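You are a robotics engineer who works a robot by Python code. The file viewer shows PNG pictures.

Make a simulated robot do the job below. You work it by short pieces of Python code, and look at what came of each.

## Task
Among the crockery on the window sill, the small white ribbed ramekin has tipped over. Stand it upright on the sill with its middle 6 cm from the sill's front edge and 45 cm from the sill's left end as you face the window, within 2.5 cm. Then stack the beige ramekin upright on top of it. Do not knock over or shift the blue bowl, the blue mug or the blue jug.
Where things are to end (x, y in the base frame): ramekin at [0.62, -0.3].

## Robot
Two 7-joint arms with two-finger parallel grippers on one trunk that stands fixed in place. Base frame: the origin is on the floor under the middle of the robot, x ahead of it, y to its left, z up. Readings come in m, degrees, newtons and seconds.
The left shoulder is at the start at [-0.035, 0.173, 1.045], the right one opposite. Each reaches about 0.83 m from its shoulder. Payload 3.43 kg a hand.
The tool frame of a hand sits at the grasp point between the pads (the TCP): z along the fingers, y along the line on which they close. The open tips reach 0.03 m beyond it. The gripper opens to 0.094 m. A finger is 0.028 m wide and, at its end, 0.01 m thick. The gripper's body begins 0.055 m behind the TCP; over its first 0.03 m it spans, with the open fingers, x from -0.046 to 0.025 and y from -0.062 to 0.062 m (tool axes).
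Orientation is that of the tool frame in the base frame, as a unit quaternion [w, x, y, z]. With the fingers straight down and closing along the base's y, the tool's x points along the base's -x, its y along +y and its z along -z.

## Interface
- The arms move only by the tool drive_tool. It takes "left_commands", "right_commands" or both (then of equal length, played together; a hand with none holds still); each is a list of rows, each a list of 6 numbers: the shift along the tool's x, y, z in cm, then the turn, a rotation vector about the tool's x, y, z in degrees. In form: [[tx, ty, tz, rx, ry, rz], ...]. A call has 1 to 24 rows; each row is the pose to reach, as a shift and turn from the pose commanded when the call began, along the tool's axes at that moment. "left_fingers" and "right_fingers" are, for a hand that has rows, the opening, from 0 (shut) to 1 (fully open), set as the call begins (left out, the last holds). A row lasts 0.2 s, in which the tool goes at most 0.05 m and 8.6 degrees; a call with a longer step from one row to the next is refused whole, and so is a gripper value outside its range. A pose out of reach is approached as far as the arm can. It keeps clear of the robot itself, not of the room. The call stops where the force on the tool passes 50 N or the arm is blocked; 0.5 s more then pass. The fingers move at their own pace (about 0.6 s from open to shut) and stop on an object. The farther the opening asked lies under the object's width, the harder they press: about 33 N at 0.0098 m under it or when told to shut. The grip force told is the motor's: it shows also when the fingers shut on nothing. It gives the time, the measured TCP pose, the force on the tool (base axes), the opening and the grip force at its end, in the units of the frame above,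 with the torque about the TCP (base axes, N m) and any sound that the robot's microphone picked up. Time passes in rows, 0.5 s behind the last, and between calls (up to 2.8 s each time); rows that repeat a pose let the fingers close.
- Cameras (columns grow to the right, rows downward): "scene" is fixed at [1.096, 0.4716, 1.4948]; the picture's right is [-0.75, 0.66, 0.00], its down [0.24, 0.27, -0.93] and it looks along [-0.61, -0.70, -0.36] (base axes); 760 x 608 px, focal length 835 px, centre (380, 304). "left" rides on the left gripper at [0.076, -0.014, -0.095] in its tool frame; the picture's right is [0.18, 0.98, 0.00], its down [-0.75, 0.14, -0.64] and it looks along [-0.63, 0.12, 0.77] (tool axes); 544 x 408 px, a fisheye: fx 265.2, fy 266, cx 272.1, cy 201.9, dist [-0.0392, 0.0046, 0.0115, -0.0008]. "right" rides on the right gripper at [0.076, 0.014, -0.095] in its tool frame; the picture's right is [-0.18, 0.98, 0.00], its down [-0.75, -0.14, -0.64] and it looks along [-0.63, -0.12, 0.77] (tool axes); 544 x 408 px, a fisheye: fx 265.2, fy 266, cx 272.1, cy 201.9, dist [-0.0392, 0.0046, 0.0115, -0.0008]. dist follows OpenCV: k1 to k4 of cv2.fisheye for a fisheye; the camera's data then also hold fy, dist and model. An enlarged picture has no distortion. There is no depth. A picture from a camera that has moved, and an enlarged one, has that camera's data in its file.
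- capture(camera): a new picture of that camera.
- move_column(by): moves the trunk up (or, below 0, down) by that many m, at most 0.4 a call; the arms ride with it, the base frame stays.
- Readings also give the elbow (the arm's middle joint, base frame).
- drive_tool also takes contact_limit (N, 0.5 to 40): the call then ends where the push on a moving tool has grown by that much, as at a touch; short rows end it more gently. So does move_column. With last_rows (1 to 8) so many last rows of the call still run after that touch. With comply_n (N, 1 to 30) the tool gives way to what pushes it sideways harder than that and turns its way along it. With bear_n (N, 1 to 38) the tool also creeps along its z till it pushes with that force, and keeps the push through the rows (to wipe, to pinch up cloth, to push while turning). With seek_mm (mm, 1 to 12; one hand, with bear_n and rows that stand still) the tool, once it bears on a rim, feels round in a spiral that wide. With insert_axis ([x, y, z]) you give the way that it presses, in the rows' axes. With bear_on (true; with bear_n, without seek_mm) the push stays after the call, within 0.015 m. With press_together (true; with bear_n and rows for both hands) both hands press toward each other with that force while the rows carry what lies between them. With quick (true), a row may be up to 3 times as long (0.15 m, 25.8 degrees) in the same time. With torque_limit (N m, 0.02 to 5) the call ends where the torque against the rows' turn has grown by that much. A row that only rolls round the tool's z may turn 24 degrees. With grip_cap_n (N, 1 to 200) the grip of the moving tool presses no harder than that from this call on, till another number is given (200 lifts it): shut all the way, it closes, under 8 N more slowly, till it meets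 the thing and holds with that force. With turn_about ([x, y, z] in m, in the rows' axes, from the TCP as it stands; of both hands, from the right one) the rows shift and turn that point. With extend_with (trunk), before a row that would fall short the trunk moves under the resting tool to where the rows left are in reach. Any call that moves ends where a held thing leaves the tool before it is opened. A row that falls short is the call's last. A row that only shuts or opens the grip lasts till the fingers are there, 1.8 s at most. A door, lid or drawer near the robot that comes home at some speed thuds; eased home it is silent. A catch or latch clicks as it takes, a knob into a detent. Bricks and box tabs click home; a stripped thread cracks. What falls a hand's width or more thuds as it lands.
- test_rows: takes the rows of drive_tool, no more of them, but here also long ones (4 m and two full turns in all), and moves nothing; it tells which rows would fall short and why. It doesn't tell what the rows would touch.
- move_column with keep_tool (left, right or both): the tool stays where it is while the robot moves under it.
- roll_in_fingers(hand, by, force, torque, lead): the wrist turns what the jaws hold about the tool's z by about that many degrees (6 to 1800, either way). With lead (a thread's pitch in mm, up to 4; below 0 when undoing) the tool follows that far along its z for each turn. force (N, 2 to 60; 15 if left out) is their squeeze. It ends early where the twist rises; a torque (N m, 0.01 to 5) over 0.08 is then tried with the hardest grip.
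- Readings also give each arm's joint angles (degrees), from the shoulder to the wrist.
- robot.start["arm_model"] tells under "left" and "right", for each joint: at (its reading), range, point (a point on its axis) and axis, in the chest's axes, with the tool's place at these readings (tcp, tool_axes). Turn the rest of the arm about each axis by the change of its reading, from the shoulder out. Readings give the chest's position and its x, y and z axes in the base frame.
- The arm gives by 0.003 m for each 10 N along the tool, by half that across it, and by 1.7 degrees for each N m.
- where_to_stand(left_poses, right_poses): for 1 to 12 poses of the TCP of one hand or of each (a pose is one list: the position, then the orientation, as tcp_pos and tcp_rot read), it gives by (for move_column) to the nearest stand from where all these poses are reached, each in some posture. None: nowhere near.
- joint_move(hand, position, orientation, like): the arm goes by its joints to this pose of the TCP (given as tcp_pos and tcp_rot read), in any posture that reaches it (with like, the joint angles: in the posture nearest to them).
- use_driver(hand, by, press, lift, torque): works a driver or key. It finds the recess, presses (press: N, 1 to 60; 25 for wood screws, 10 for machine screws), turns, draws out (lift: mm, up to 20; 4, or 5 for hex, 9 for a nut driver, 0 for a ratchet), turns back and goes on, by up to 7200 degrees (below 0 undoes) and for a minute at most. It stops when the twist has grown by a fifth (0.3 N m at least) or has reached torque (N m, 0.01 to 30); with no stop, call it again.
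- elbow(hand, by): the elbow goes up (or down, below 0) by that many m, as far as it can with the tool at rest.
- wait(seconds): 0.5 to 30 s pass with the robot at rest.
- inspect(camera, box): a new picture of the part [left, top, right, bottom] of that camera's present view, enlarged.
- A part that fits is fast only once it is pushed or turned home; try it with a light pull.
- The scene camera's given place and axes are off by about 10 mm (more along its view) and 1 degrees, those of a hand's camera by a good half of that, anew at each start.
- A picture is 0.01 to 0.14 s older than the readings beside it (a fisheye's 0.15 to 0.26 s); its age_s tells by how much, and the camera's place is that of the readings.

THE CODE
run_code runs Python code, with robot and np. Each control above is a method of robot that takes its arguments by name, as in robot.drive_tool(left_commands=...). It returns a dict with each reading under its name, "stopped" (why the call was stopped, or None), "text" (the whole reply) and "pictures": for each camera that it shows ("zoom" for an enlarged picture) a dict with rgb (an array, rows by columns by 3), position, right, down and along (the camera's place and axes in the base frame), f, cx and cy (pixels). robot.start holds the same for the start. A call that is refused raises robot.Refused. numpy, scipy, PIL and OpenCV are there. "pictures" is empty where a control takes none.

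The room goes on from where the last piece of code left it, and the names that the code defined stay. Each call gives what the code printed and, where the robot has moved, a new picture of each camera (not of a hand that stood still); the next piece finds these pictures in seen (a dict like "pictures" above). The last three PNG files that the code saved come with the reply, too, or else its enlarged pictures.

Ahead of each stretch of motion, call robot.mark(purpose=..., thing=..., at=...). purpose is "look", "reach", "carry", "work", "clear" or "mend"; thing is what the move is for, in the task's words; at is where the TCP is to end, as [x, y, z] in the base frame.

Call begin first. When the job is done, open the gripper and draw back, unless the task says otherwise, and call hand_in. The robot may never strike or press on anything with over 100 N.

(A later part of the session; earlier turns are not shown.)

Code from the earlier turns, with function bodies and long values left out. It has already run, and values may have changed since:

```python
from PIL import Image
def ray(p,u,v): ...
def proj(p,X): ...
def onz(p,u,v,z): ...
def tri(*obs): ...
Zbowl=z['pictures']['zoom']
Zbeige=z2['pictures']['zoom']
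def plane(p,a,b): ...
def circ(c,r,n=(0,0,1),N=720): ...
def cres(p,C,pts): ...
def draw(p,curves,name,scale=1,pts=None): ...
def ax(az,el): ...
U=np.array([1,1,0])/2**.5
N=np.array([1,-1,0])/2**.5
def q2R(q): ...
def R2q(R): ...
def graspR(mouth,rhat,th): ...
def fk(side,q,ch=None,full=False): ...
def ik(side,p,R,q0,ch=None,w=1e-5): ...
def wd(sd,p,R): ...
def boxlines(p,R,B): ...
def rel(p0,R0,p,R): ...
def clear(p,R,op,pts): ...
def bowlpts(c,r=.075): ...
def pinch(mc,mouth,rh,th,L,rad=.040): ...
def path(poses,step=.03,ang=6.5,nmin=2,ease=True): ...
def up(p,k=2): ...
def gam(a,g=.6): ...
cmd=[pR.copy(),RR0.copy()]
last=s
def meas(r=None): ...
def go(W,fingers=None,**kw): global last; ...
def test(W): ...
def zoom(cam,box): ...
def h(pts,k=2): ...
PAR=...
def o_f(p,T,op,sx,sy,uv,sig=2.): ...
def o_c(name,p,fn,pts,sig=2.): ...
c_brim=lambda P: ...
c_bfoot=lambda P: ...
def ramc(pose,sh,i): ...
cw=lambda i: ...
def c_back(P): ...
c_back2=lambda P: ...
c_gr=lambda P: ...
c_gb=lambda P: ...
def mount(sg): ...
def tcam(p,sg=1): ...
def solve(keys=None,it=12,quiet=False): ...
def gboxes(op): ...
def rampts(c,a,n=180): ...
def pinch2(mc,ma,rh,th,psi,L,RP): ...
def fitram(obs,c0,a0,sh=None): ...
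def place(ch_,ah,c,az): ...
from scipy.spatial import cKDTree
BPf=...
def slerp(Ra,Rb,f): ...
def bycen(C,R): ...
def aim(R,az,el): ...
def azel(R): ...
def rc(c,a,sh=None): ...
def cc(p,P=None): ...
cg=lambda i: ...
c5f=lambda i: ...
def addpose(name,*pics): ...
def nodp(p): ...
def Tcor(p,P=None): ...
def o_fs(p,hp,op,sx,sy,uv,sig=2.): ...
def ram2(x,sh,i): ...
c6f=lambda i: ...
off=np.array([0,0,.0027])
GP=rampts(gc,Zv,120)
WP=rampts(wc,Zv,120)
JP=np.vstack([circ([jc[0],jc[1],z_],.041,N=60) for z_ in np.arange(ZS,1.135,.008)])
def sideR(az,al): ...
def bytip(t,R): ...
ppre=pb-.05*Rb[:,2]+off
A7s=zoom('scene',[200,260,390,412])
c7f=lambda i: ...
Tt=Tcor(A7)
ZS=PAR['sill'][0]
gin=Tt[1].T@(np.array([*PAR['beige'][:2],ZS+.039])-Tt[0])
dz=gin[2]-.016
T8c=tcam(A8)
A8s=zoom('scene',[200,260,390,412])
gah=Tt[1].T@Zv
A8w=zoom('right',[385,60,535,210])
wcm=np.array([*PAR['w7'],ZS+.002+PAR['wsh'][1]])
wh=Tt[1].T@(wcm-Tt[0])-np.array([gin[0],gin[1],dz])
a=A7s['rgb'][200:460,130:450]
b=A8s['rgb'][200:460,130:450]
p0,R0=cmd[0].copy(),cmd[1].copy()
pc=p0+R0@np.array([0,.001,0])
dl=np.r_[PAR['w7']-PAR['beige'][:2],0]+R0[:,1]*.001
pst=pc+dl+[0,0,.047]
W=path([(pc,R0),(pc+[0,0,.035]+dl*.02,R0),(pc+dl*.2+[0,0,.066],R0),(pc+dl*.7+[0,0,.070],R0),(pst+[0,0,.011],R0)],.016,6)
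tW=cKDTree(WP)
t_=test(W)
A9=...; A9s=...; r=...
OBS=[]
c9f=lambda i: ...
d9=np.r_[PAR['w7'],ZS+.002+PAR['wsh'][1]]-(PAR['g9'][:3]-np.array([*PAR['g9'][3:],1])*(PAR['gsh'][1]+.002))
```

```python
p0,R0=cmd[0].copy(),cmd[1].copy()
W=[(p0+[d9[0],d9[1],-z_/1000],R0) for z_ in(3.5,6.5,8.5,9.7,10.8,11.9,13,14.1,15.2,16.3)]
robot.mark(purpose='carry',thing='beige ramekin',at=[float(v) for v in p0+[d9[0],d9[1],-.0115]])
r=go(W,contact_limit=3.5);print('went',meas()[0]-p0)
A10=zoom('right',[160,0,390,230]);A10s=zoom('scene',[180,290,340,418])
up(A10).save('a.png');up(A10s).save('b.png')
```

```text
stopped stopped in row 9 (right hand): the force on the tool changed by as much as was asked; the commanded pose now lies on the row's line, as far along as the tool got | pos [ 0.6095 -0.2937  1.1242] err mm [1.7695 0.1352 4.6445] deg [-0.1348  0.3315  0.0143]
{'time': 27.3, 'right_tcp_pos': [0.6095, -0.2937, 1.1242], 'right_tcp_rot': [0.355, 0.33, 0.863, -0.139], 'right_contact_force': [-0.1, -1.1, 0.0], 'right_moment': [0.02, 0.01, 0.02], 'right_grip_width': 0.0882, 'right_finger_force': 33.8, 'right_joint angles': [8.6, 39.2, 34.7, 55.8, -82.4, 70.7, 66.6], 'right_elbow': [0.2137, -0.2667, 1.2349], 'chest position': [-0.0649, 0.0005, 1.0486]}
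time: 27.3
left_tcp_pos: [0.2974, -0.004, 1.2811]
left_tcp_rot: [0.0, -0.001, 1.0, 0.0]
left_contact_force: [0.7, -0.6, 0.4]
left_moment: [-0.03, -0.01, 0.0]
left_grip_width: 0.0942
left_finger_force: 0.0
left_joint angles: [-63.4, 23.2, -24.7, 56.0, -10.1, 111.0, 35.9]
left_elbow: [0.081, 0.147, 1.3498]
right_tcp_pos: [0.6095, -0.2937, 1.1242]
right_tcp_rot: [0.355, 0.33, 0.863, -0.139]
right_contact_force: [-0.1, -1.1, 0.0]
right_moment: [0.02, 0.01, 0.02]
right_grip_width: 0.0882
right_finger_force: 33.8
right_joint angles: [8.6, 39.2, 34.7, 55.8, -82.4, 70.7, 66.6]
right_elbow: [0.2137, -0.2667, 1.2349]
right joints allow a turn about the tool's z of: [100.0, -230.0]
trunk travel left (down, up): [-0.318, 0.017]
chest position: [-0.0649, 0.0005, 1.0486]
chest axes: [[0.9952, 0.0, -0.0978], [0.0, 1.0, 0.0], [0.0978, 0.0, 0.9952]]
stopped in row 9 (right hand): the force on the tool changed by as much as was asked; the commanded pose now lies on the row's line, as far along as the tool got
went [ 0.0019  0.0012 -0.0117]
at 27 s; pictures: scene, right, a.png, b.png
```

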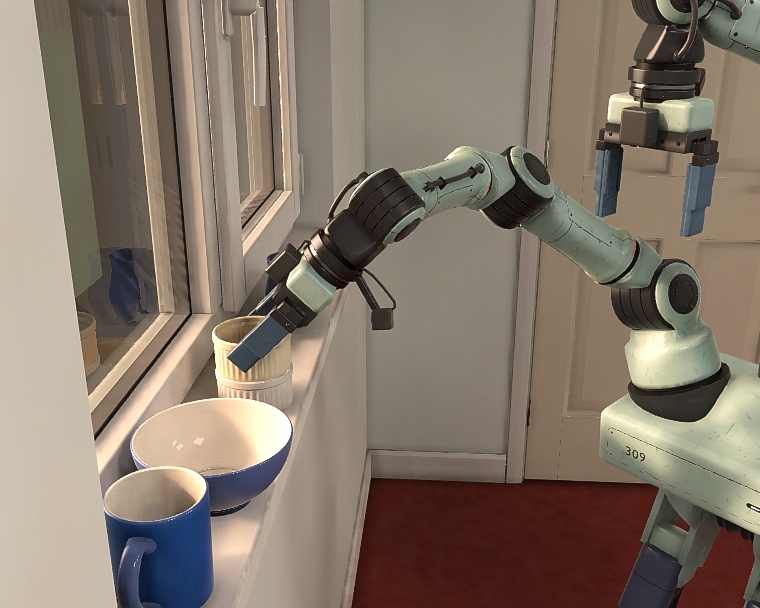

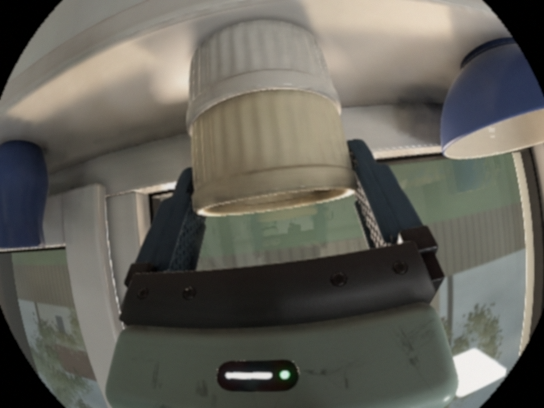

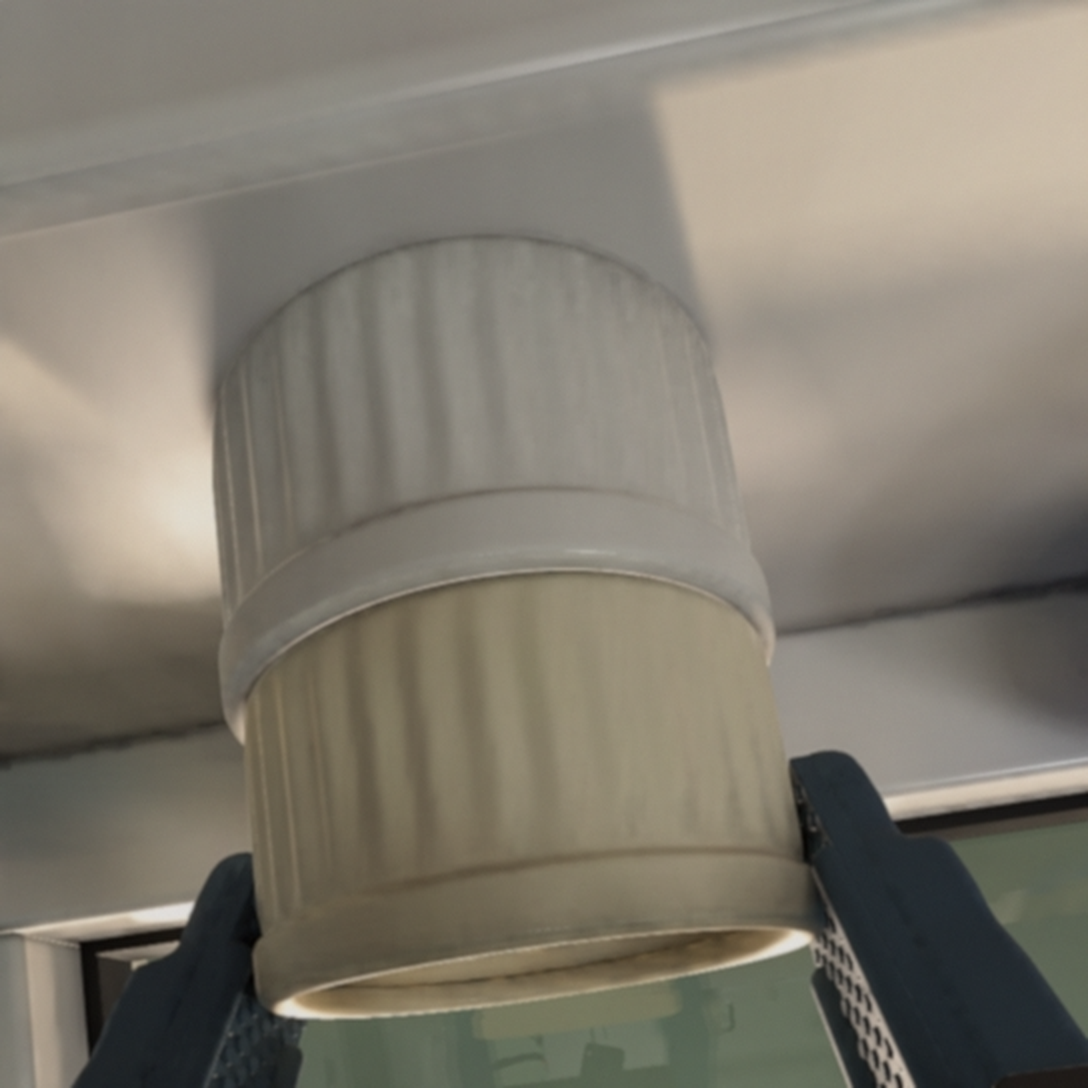

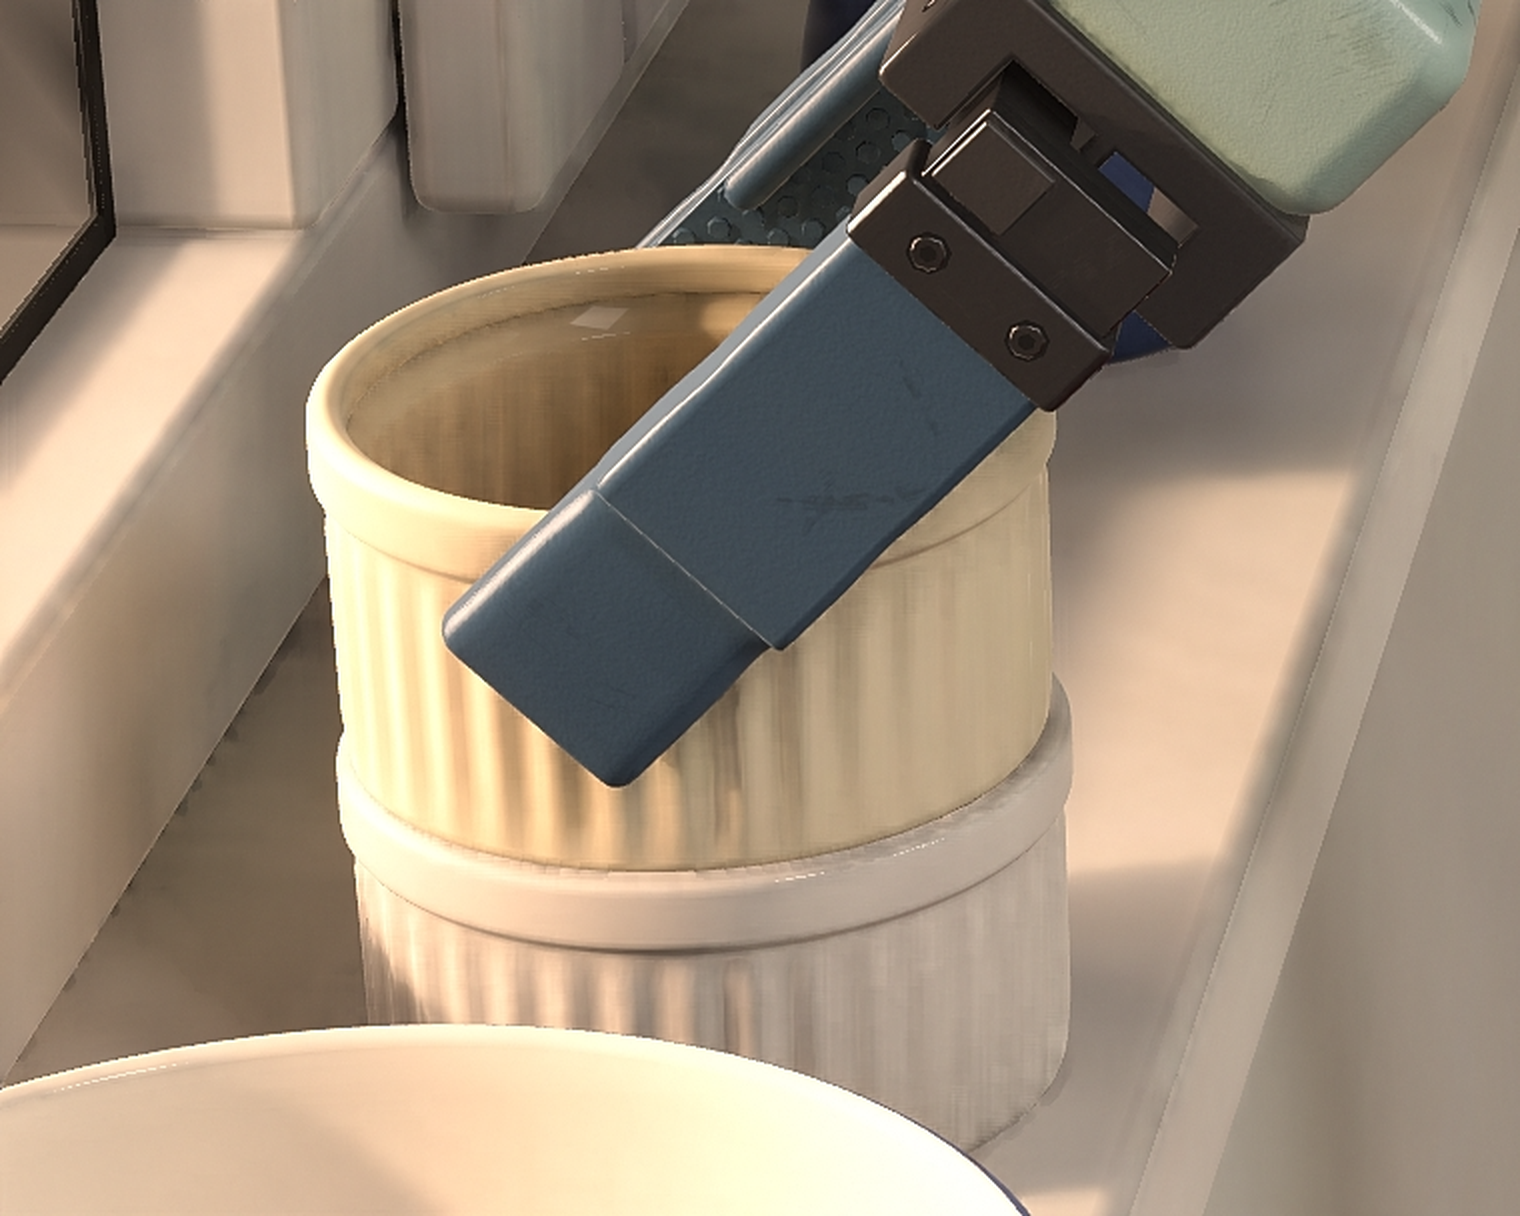

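```python
p0,R0=cmd[0].copy(),cmd[1].copy()
pend=p0-.05*R0[:,2]+ax(np.radians(-42),0)*-.085+[0,0,.02]
robot.mark(purpose='clear',thing='beige ramekin',at=[float(v) for v in pend])
r=go([(p0,R0)],fingers=1.)
A11=zoom('right',[160,0,390,230]);A11s=zoom('scene',[180,290,340,418])
up(A11).save('a.png');up(A11s,1).save('b.png')
```

```text
stopped None | pos [ 0.6094 -0.2937  1.1241] err mm [-0.1  0.  -0.1] deg [0. 0. 0.]
{'time': 27.8, 'right_tcp_pos': [0.6094, -0.2937, 1.1241], 'right_tcp_rot': [0.355, 0.33, 0.863, -0.139], 'right_contact_force': [0.0, -0.5, -0.2], 'right_mean force': [0.04, -0.55, -0.02], 'right_moment': [-0.02, -0.01, -0.01], 'right_grip_width': 0.094, 'right_finger_force': 0.0, 'right_joint angles': [8.6, 39.2, 34.7, 55.8, -82.4, 70.7, 66.6], 'right_elbow': [0.2137, -0.2667, 1.2349], 'chest position': [-0.065, 0.0005, 1.0486]}
at 28 s; pictures: scene, right, a.png, b.png
```

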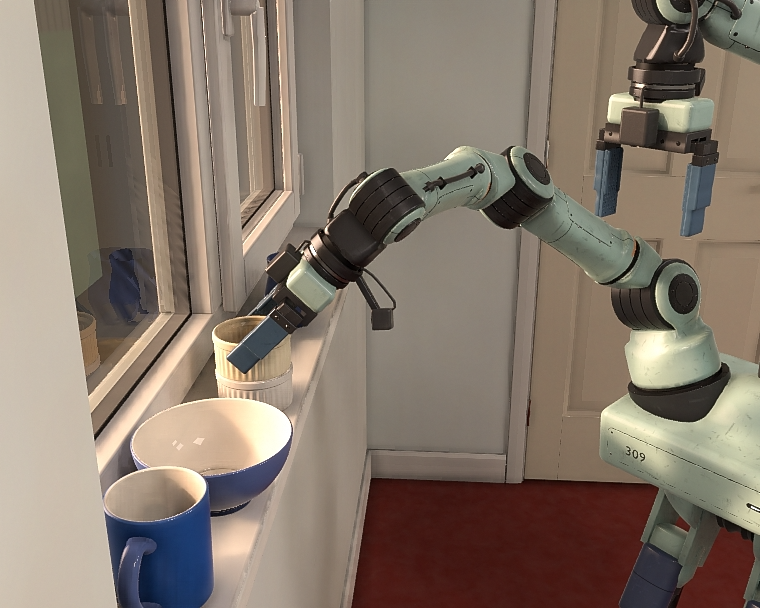

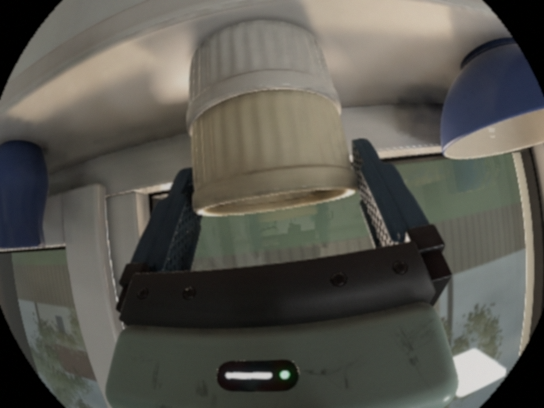

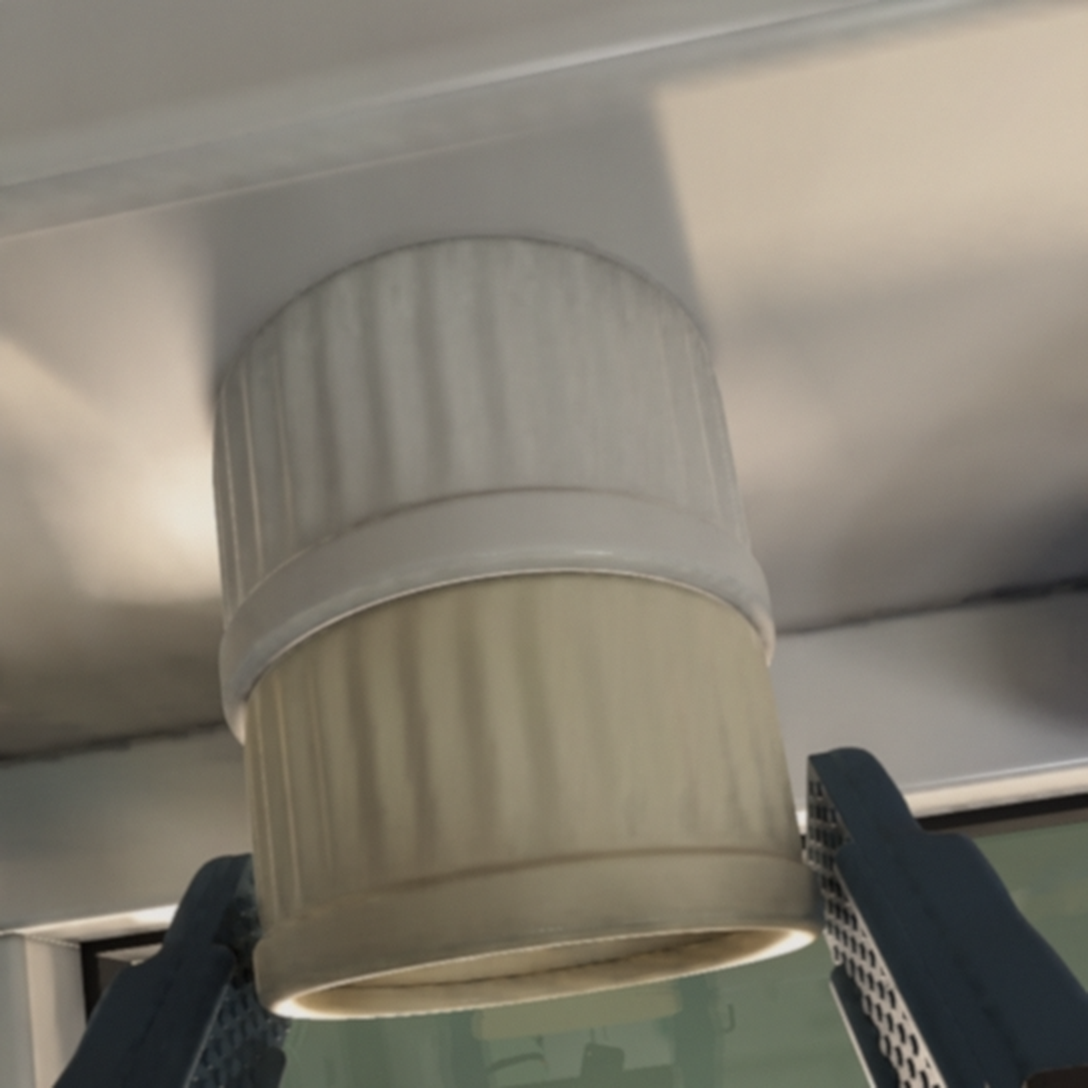

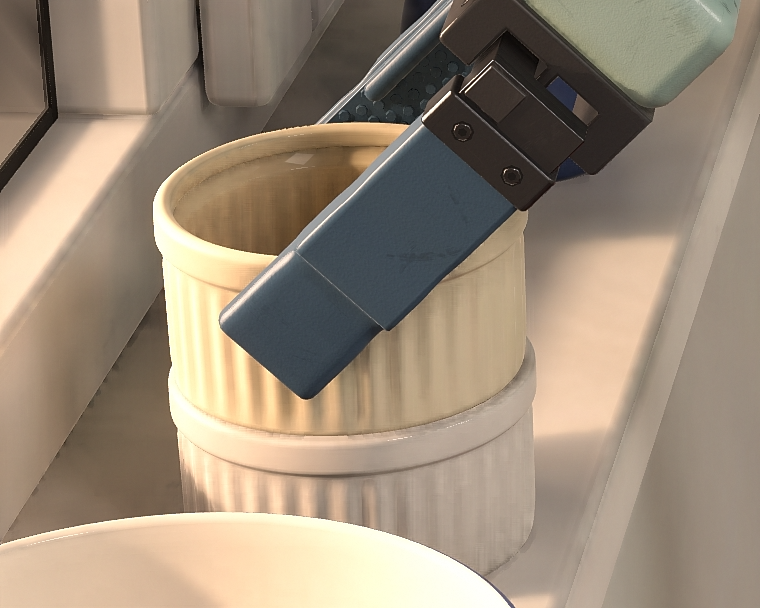

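```python
W=[(p0-d*R0[:,2],R0) for d in(.003,.008,.015,.024,.036,.05)]
W+=path([W[-1],(W[-1][0]+ax(np.radians(-42),0)*-.03+[0,0,.015],R0),(pend,R0)],.02,6)
t_=test(W);print(t_)
if 'every row' in t_:
    r=go(W)
    A12=zoom('right',[170,0,350,180]);A12s=zoom('scene',[180,290,340,418])
    E1=zoom('scene',[90,370,330,562]);E2=zoom('scene',[200,230,390,382])
    up(A12).save('a.png');up(A12s).save('b.png')
    Image.fromarray(np.hstack([np.dstack([a['rgb'][...,0],b['rgb'][...,0],b['rgb'][...,0]]) for a,b in((Zbowl,E1),(Zbeige,E2))])).save('c.png')
```

```text
every row is in reach
stopped None | pos [ 0.5189 -0.2135  1.1785] err mm [-1.3575 -0.4102 -1.1511] deg [-0.0757 -0.1978  0.0319]
{'time': 30.5, 'right_tcp_pos': [0.5189, -0.2135, 1.1785], 'right_tcp_rot': [0.357, 0.33, 0.863, -0.139], 'right_contact_force': [0.3, -0.3, -0.5], 'right_moment': [0.02, 0.01, 0.01], 'right_grip_width': 0.094, 'right_finger_force': 0.0, 'right_joint angles': [3.2, 24.0, 36.1, 77.3, -78.0, 78.7, 79.3], 'right_elbow': [0.1493, -0.2577, 1.299], 'chest position': [-0.0651, 0.0006, 1.0486]}
at 30 s; pictures: scene, right, a.png, b.png, c.png
```

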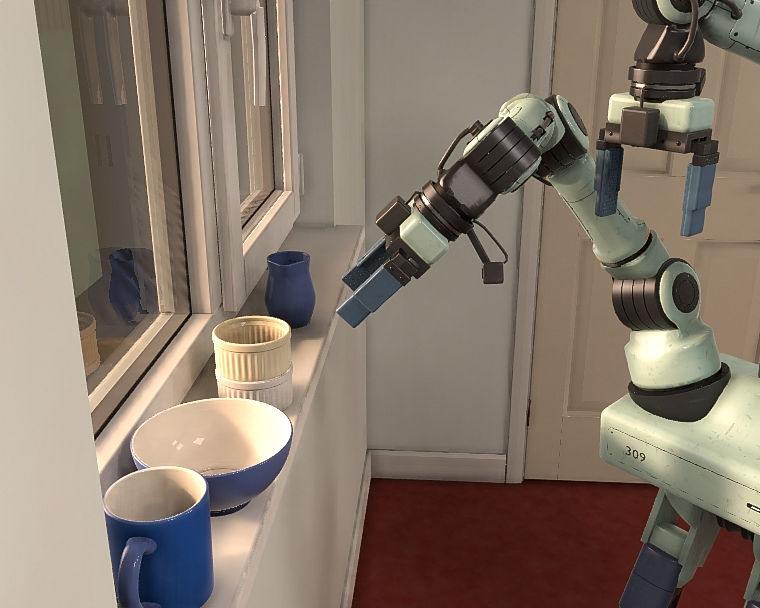

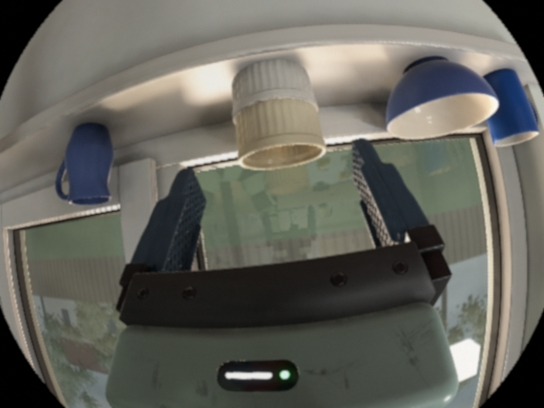

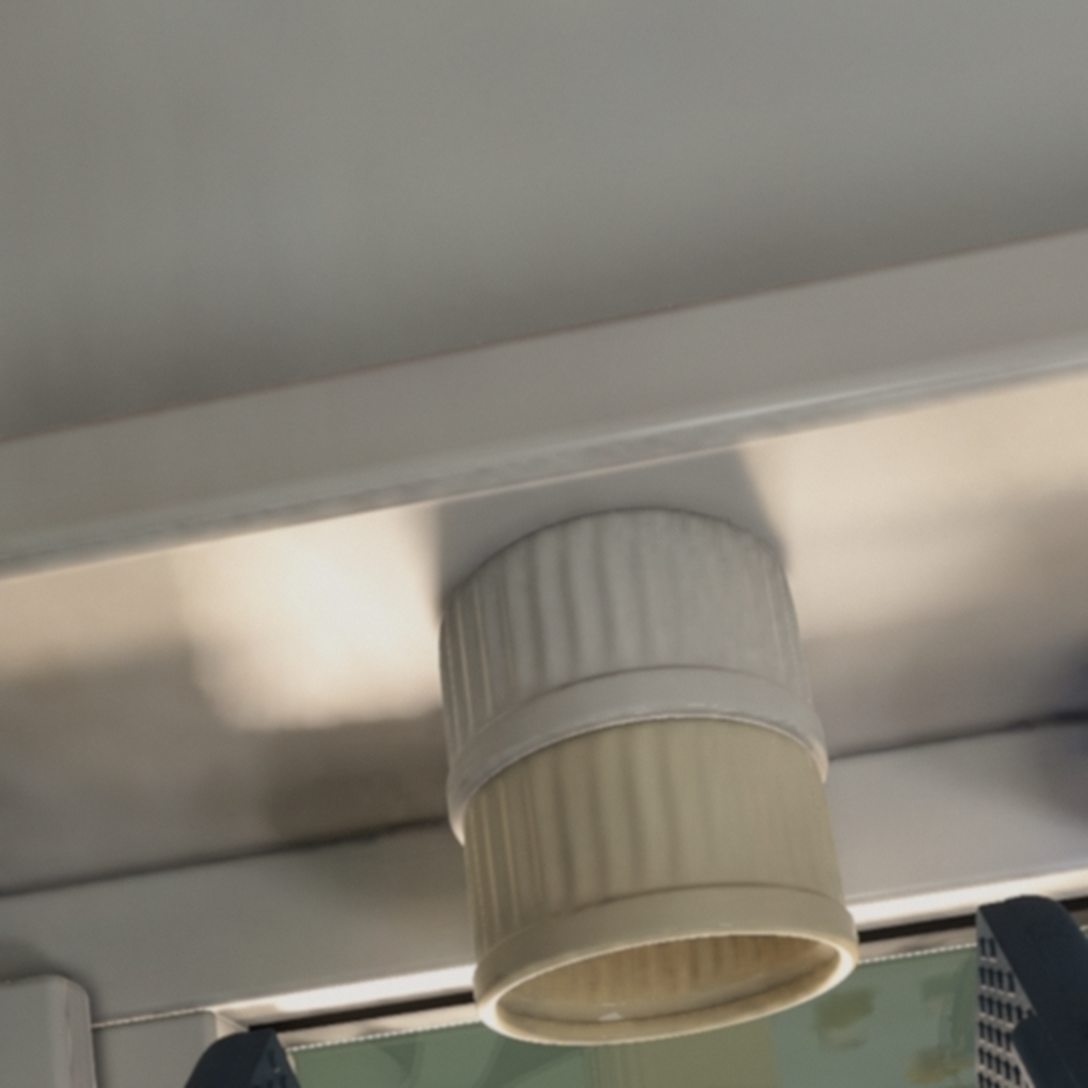

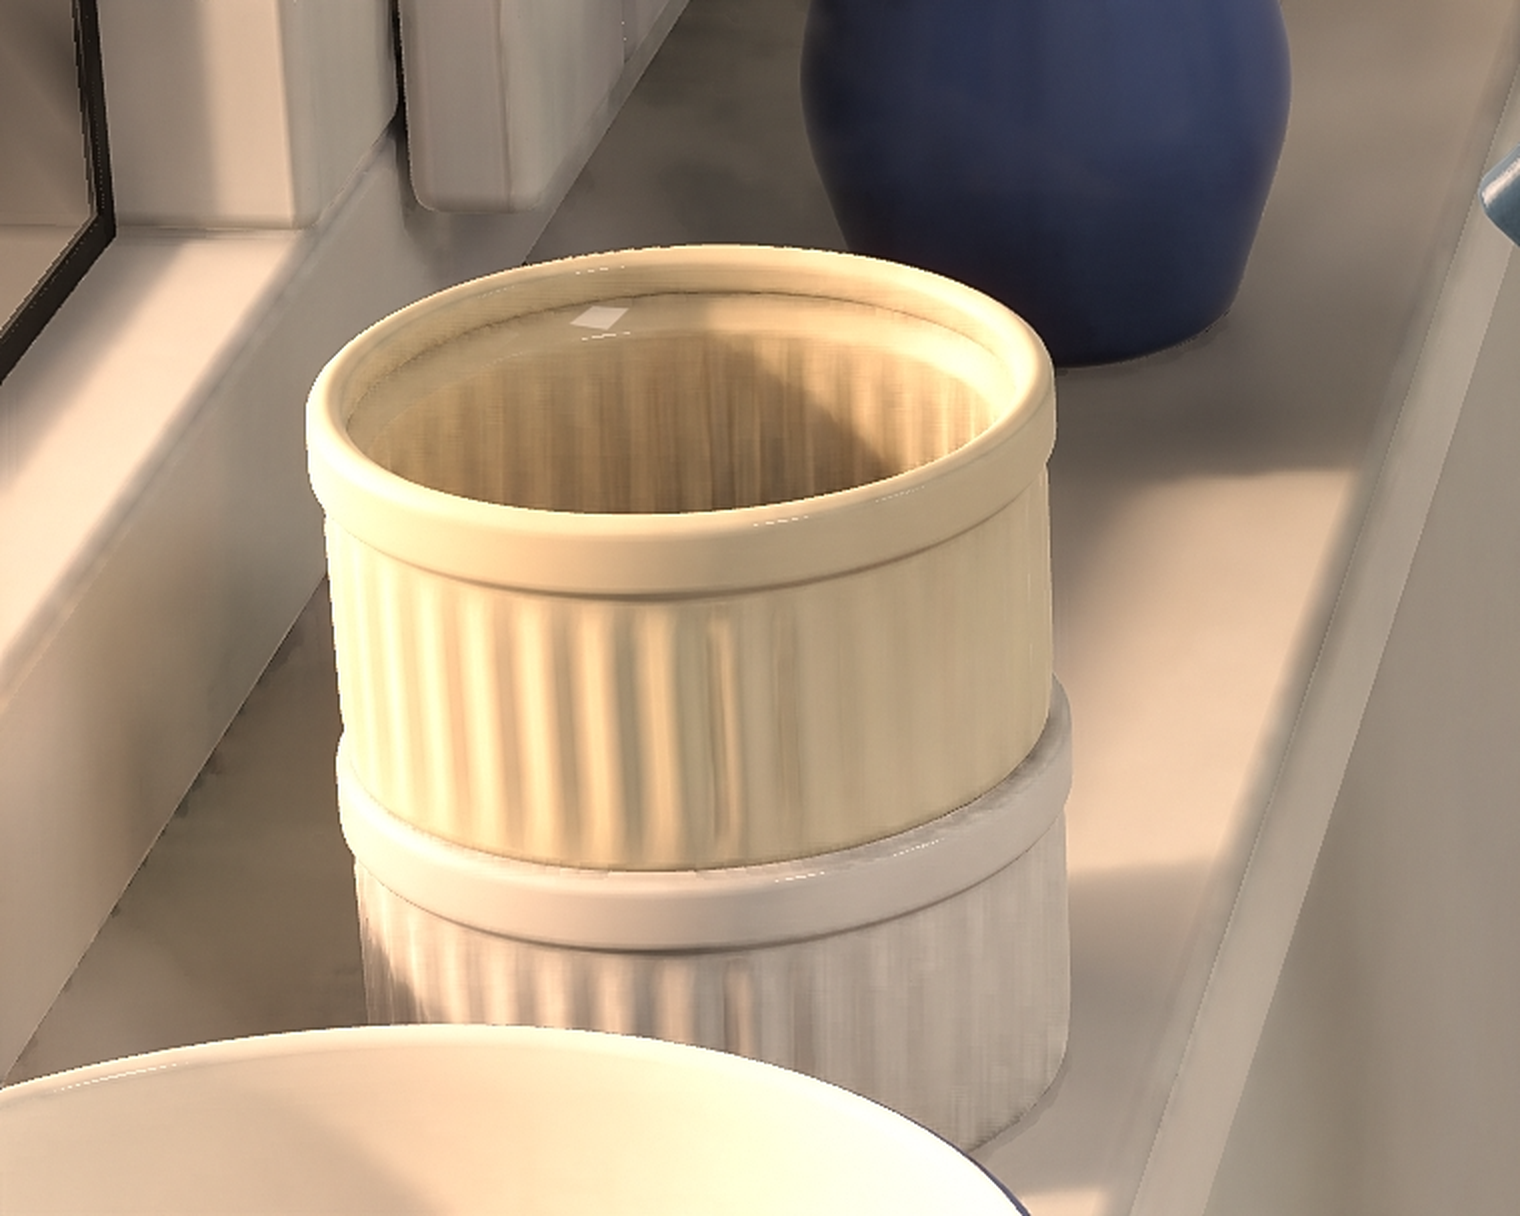

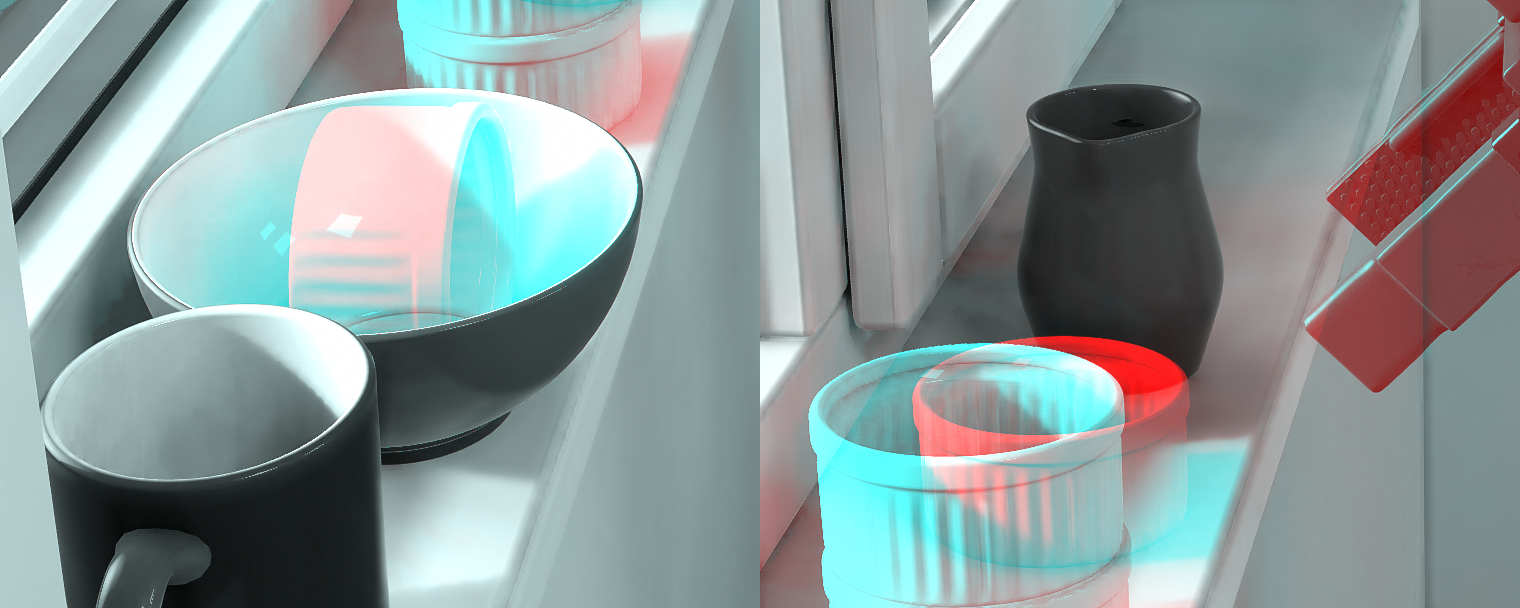

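```python
E3=zoom('right',[440,35,544,165])
w=np.r_[PAR['w7'],ZS]
for uv in h([(300,497),(900,383)]): X=onz(cc(A12),*uv,ZS-.002);print('from edge',(w-X)@N)
print('white',w,'off target',np.linalg.norm(w[:2]-[.62,-.3]))
draw(cc(E3),[np.array([w+U*d+N*n for n in(-.06,.09)]) for d in(.425,.45,.475)],'a.png',2)
```

```text
from edge 0.06452253128197631
from edge 0.06452456107628231
white [ 0.6161 -0.3029  1.025 ] off target 0.004826856066980686
at 30 s; pictures: a.png
```

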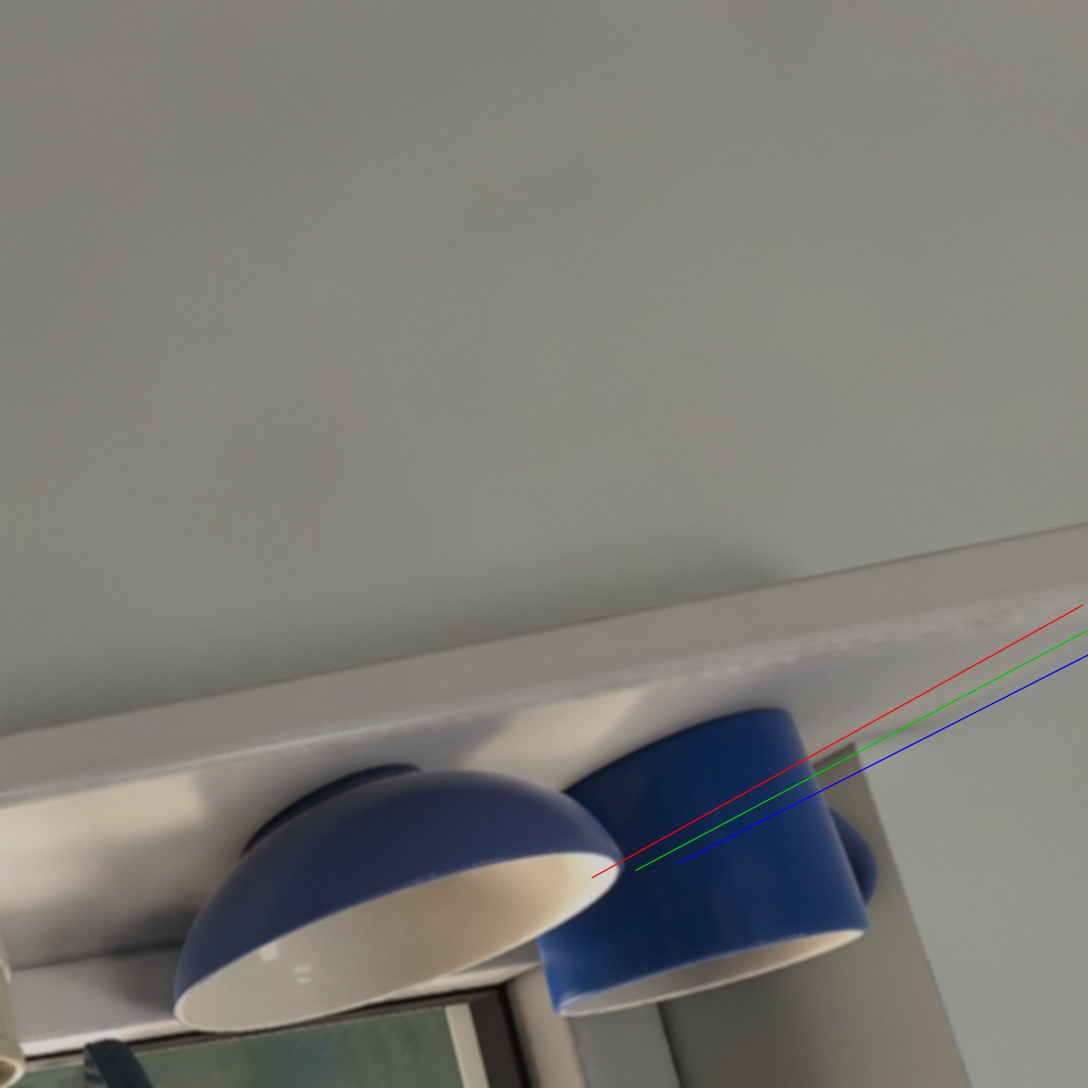

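Request:
hand_in()

```text
Handed in.
```

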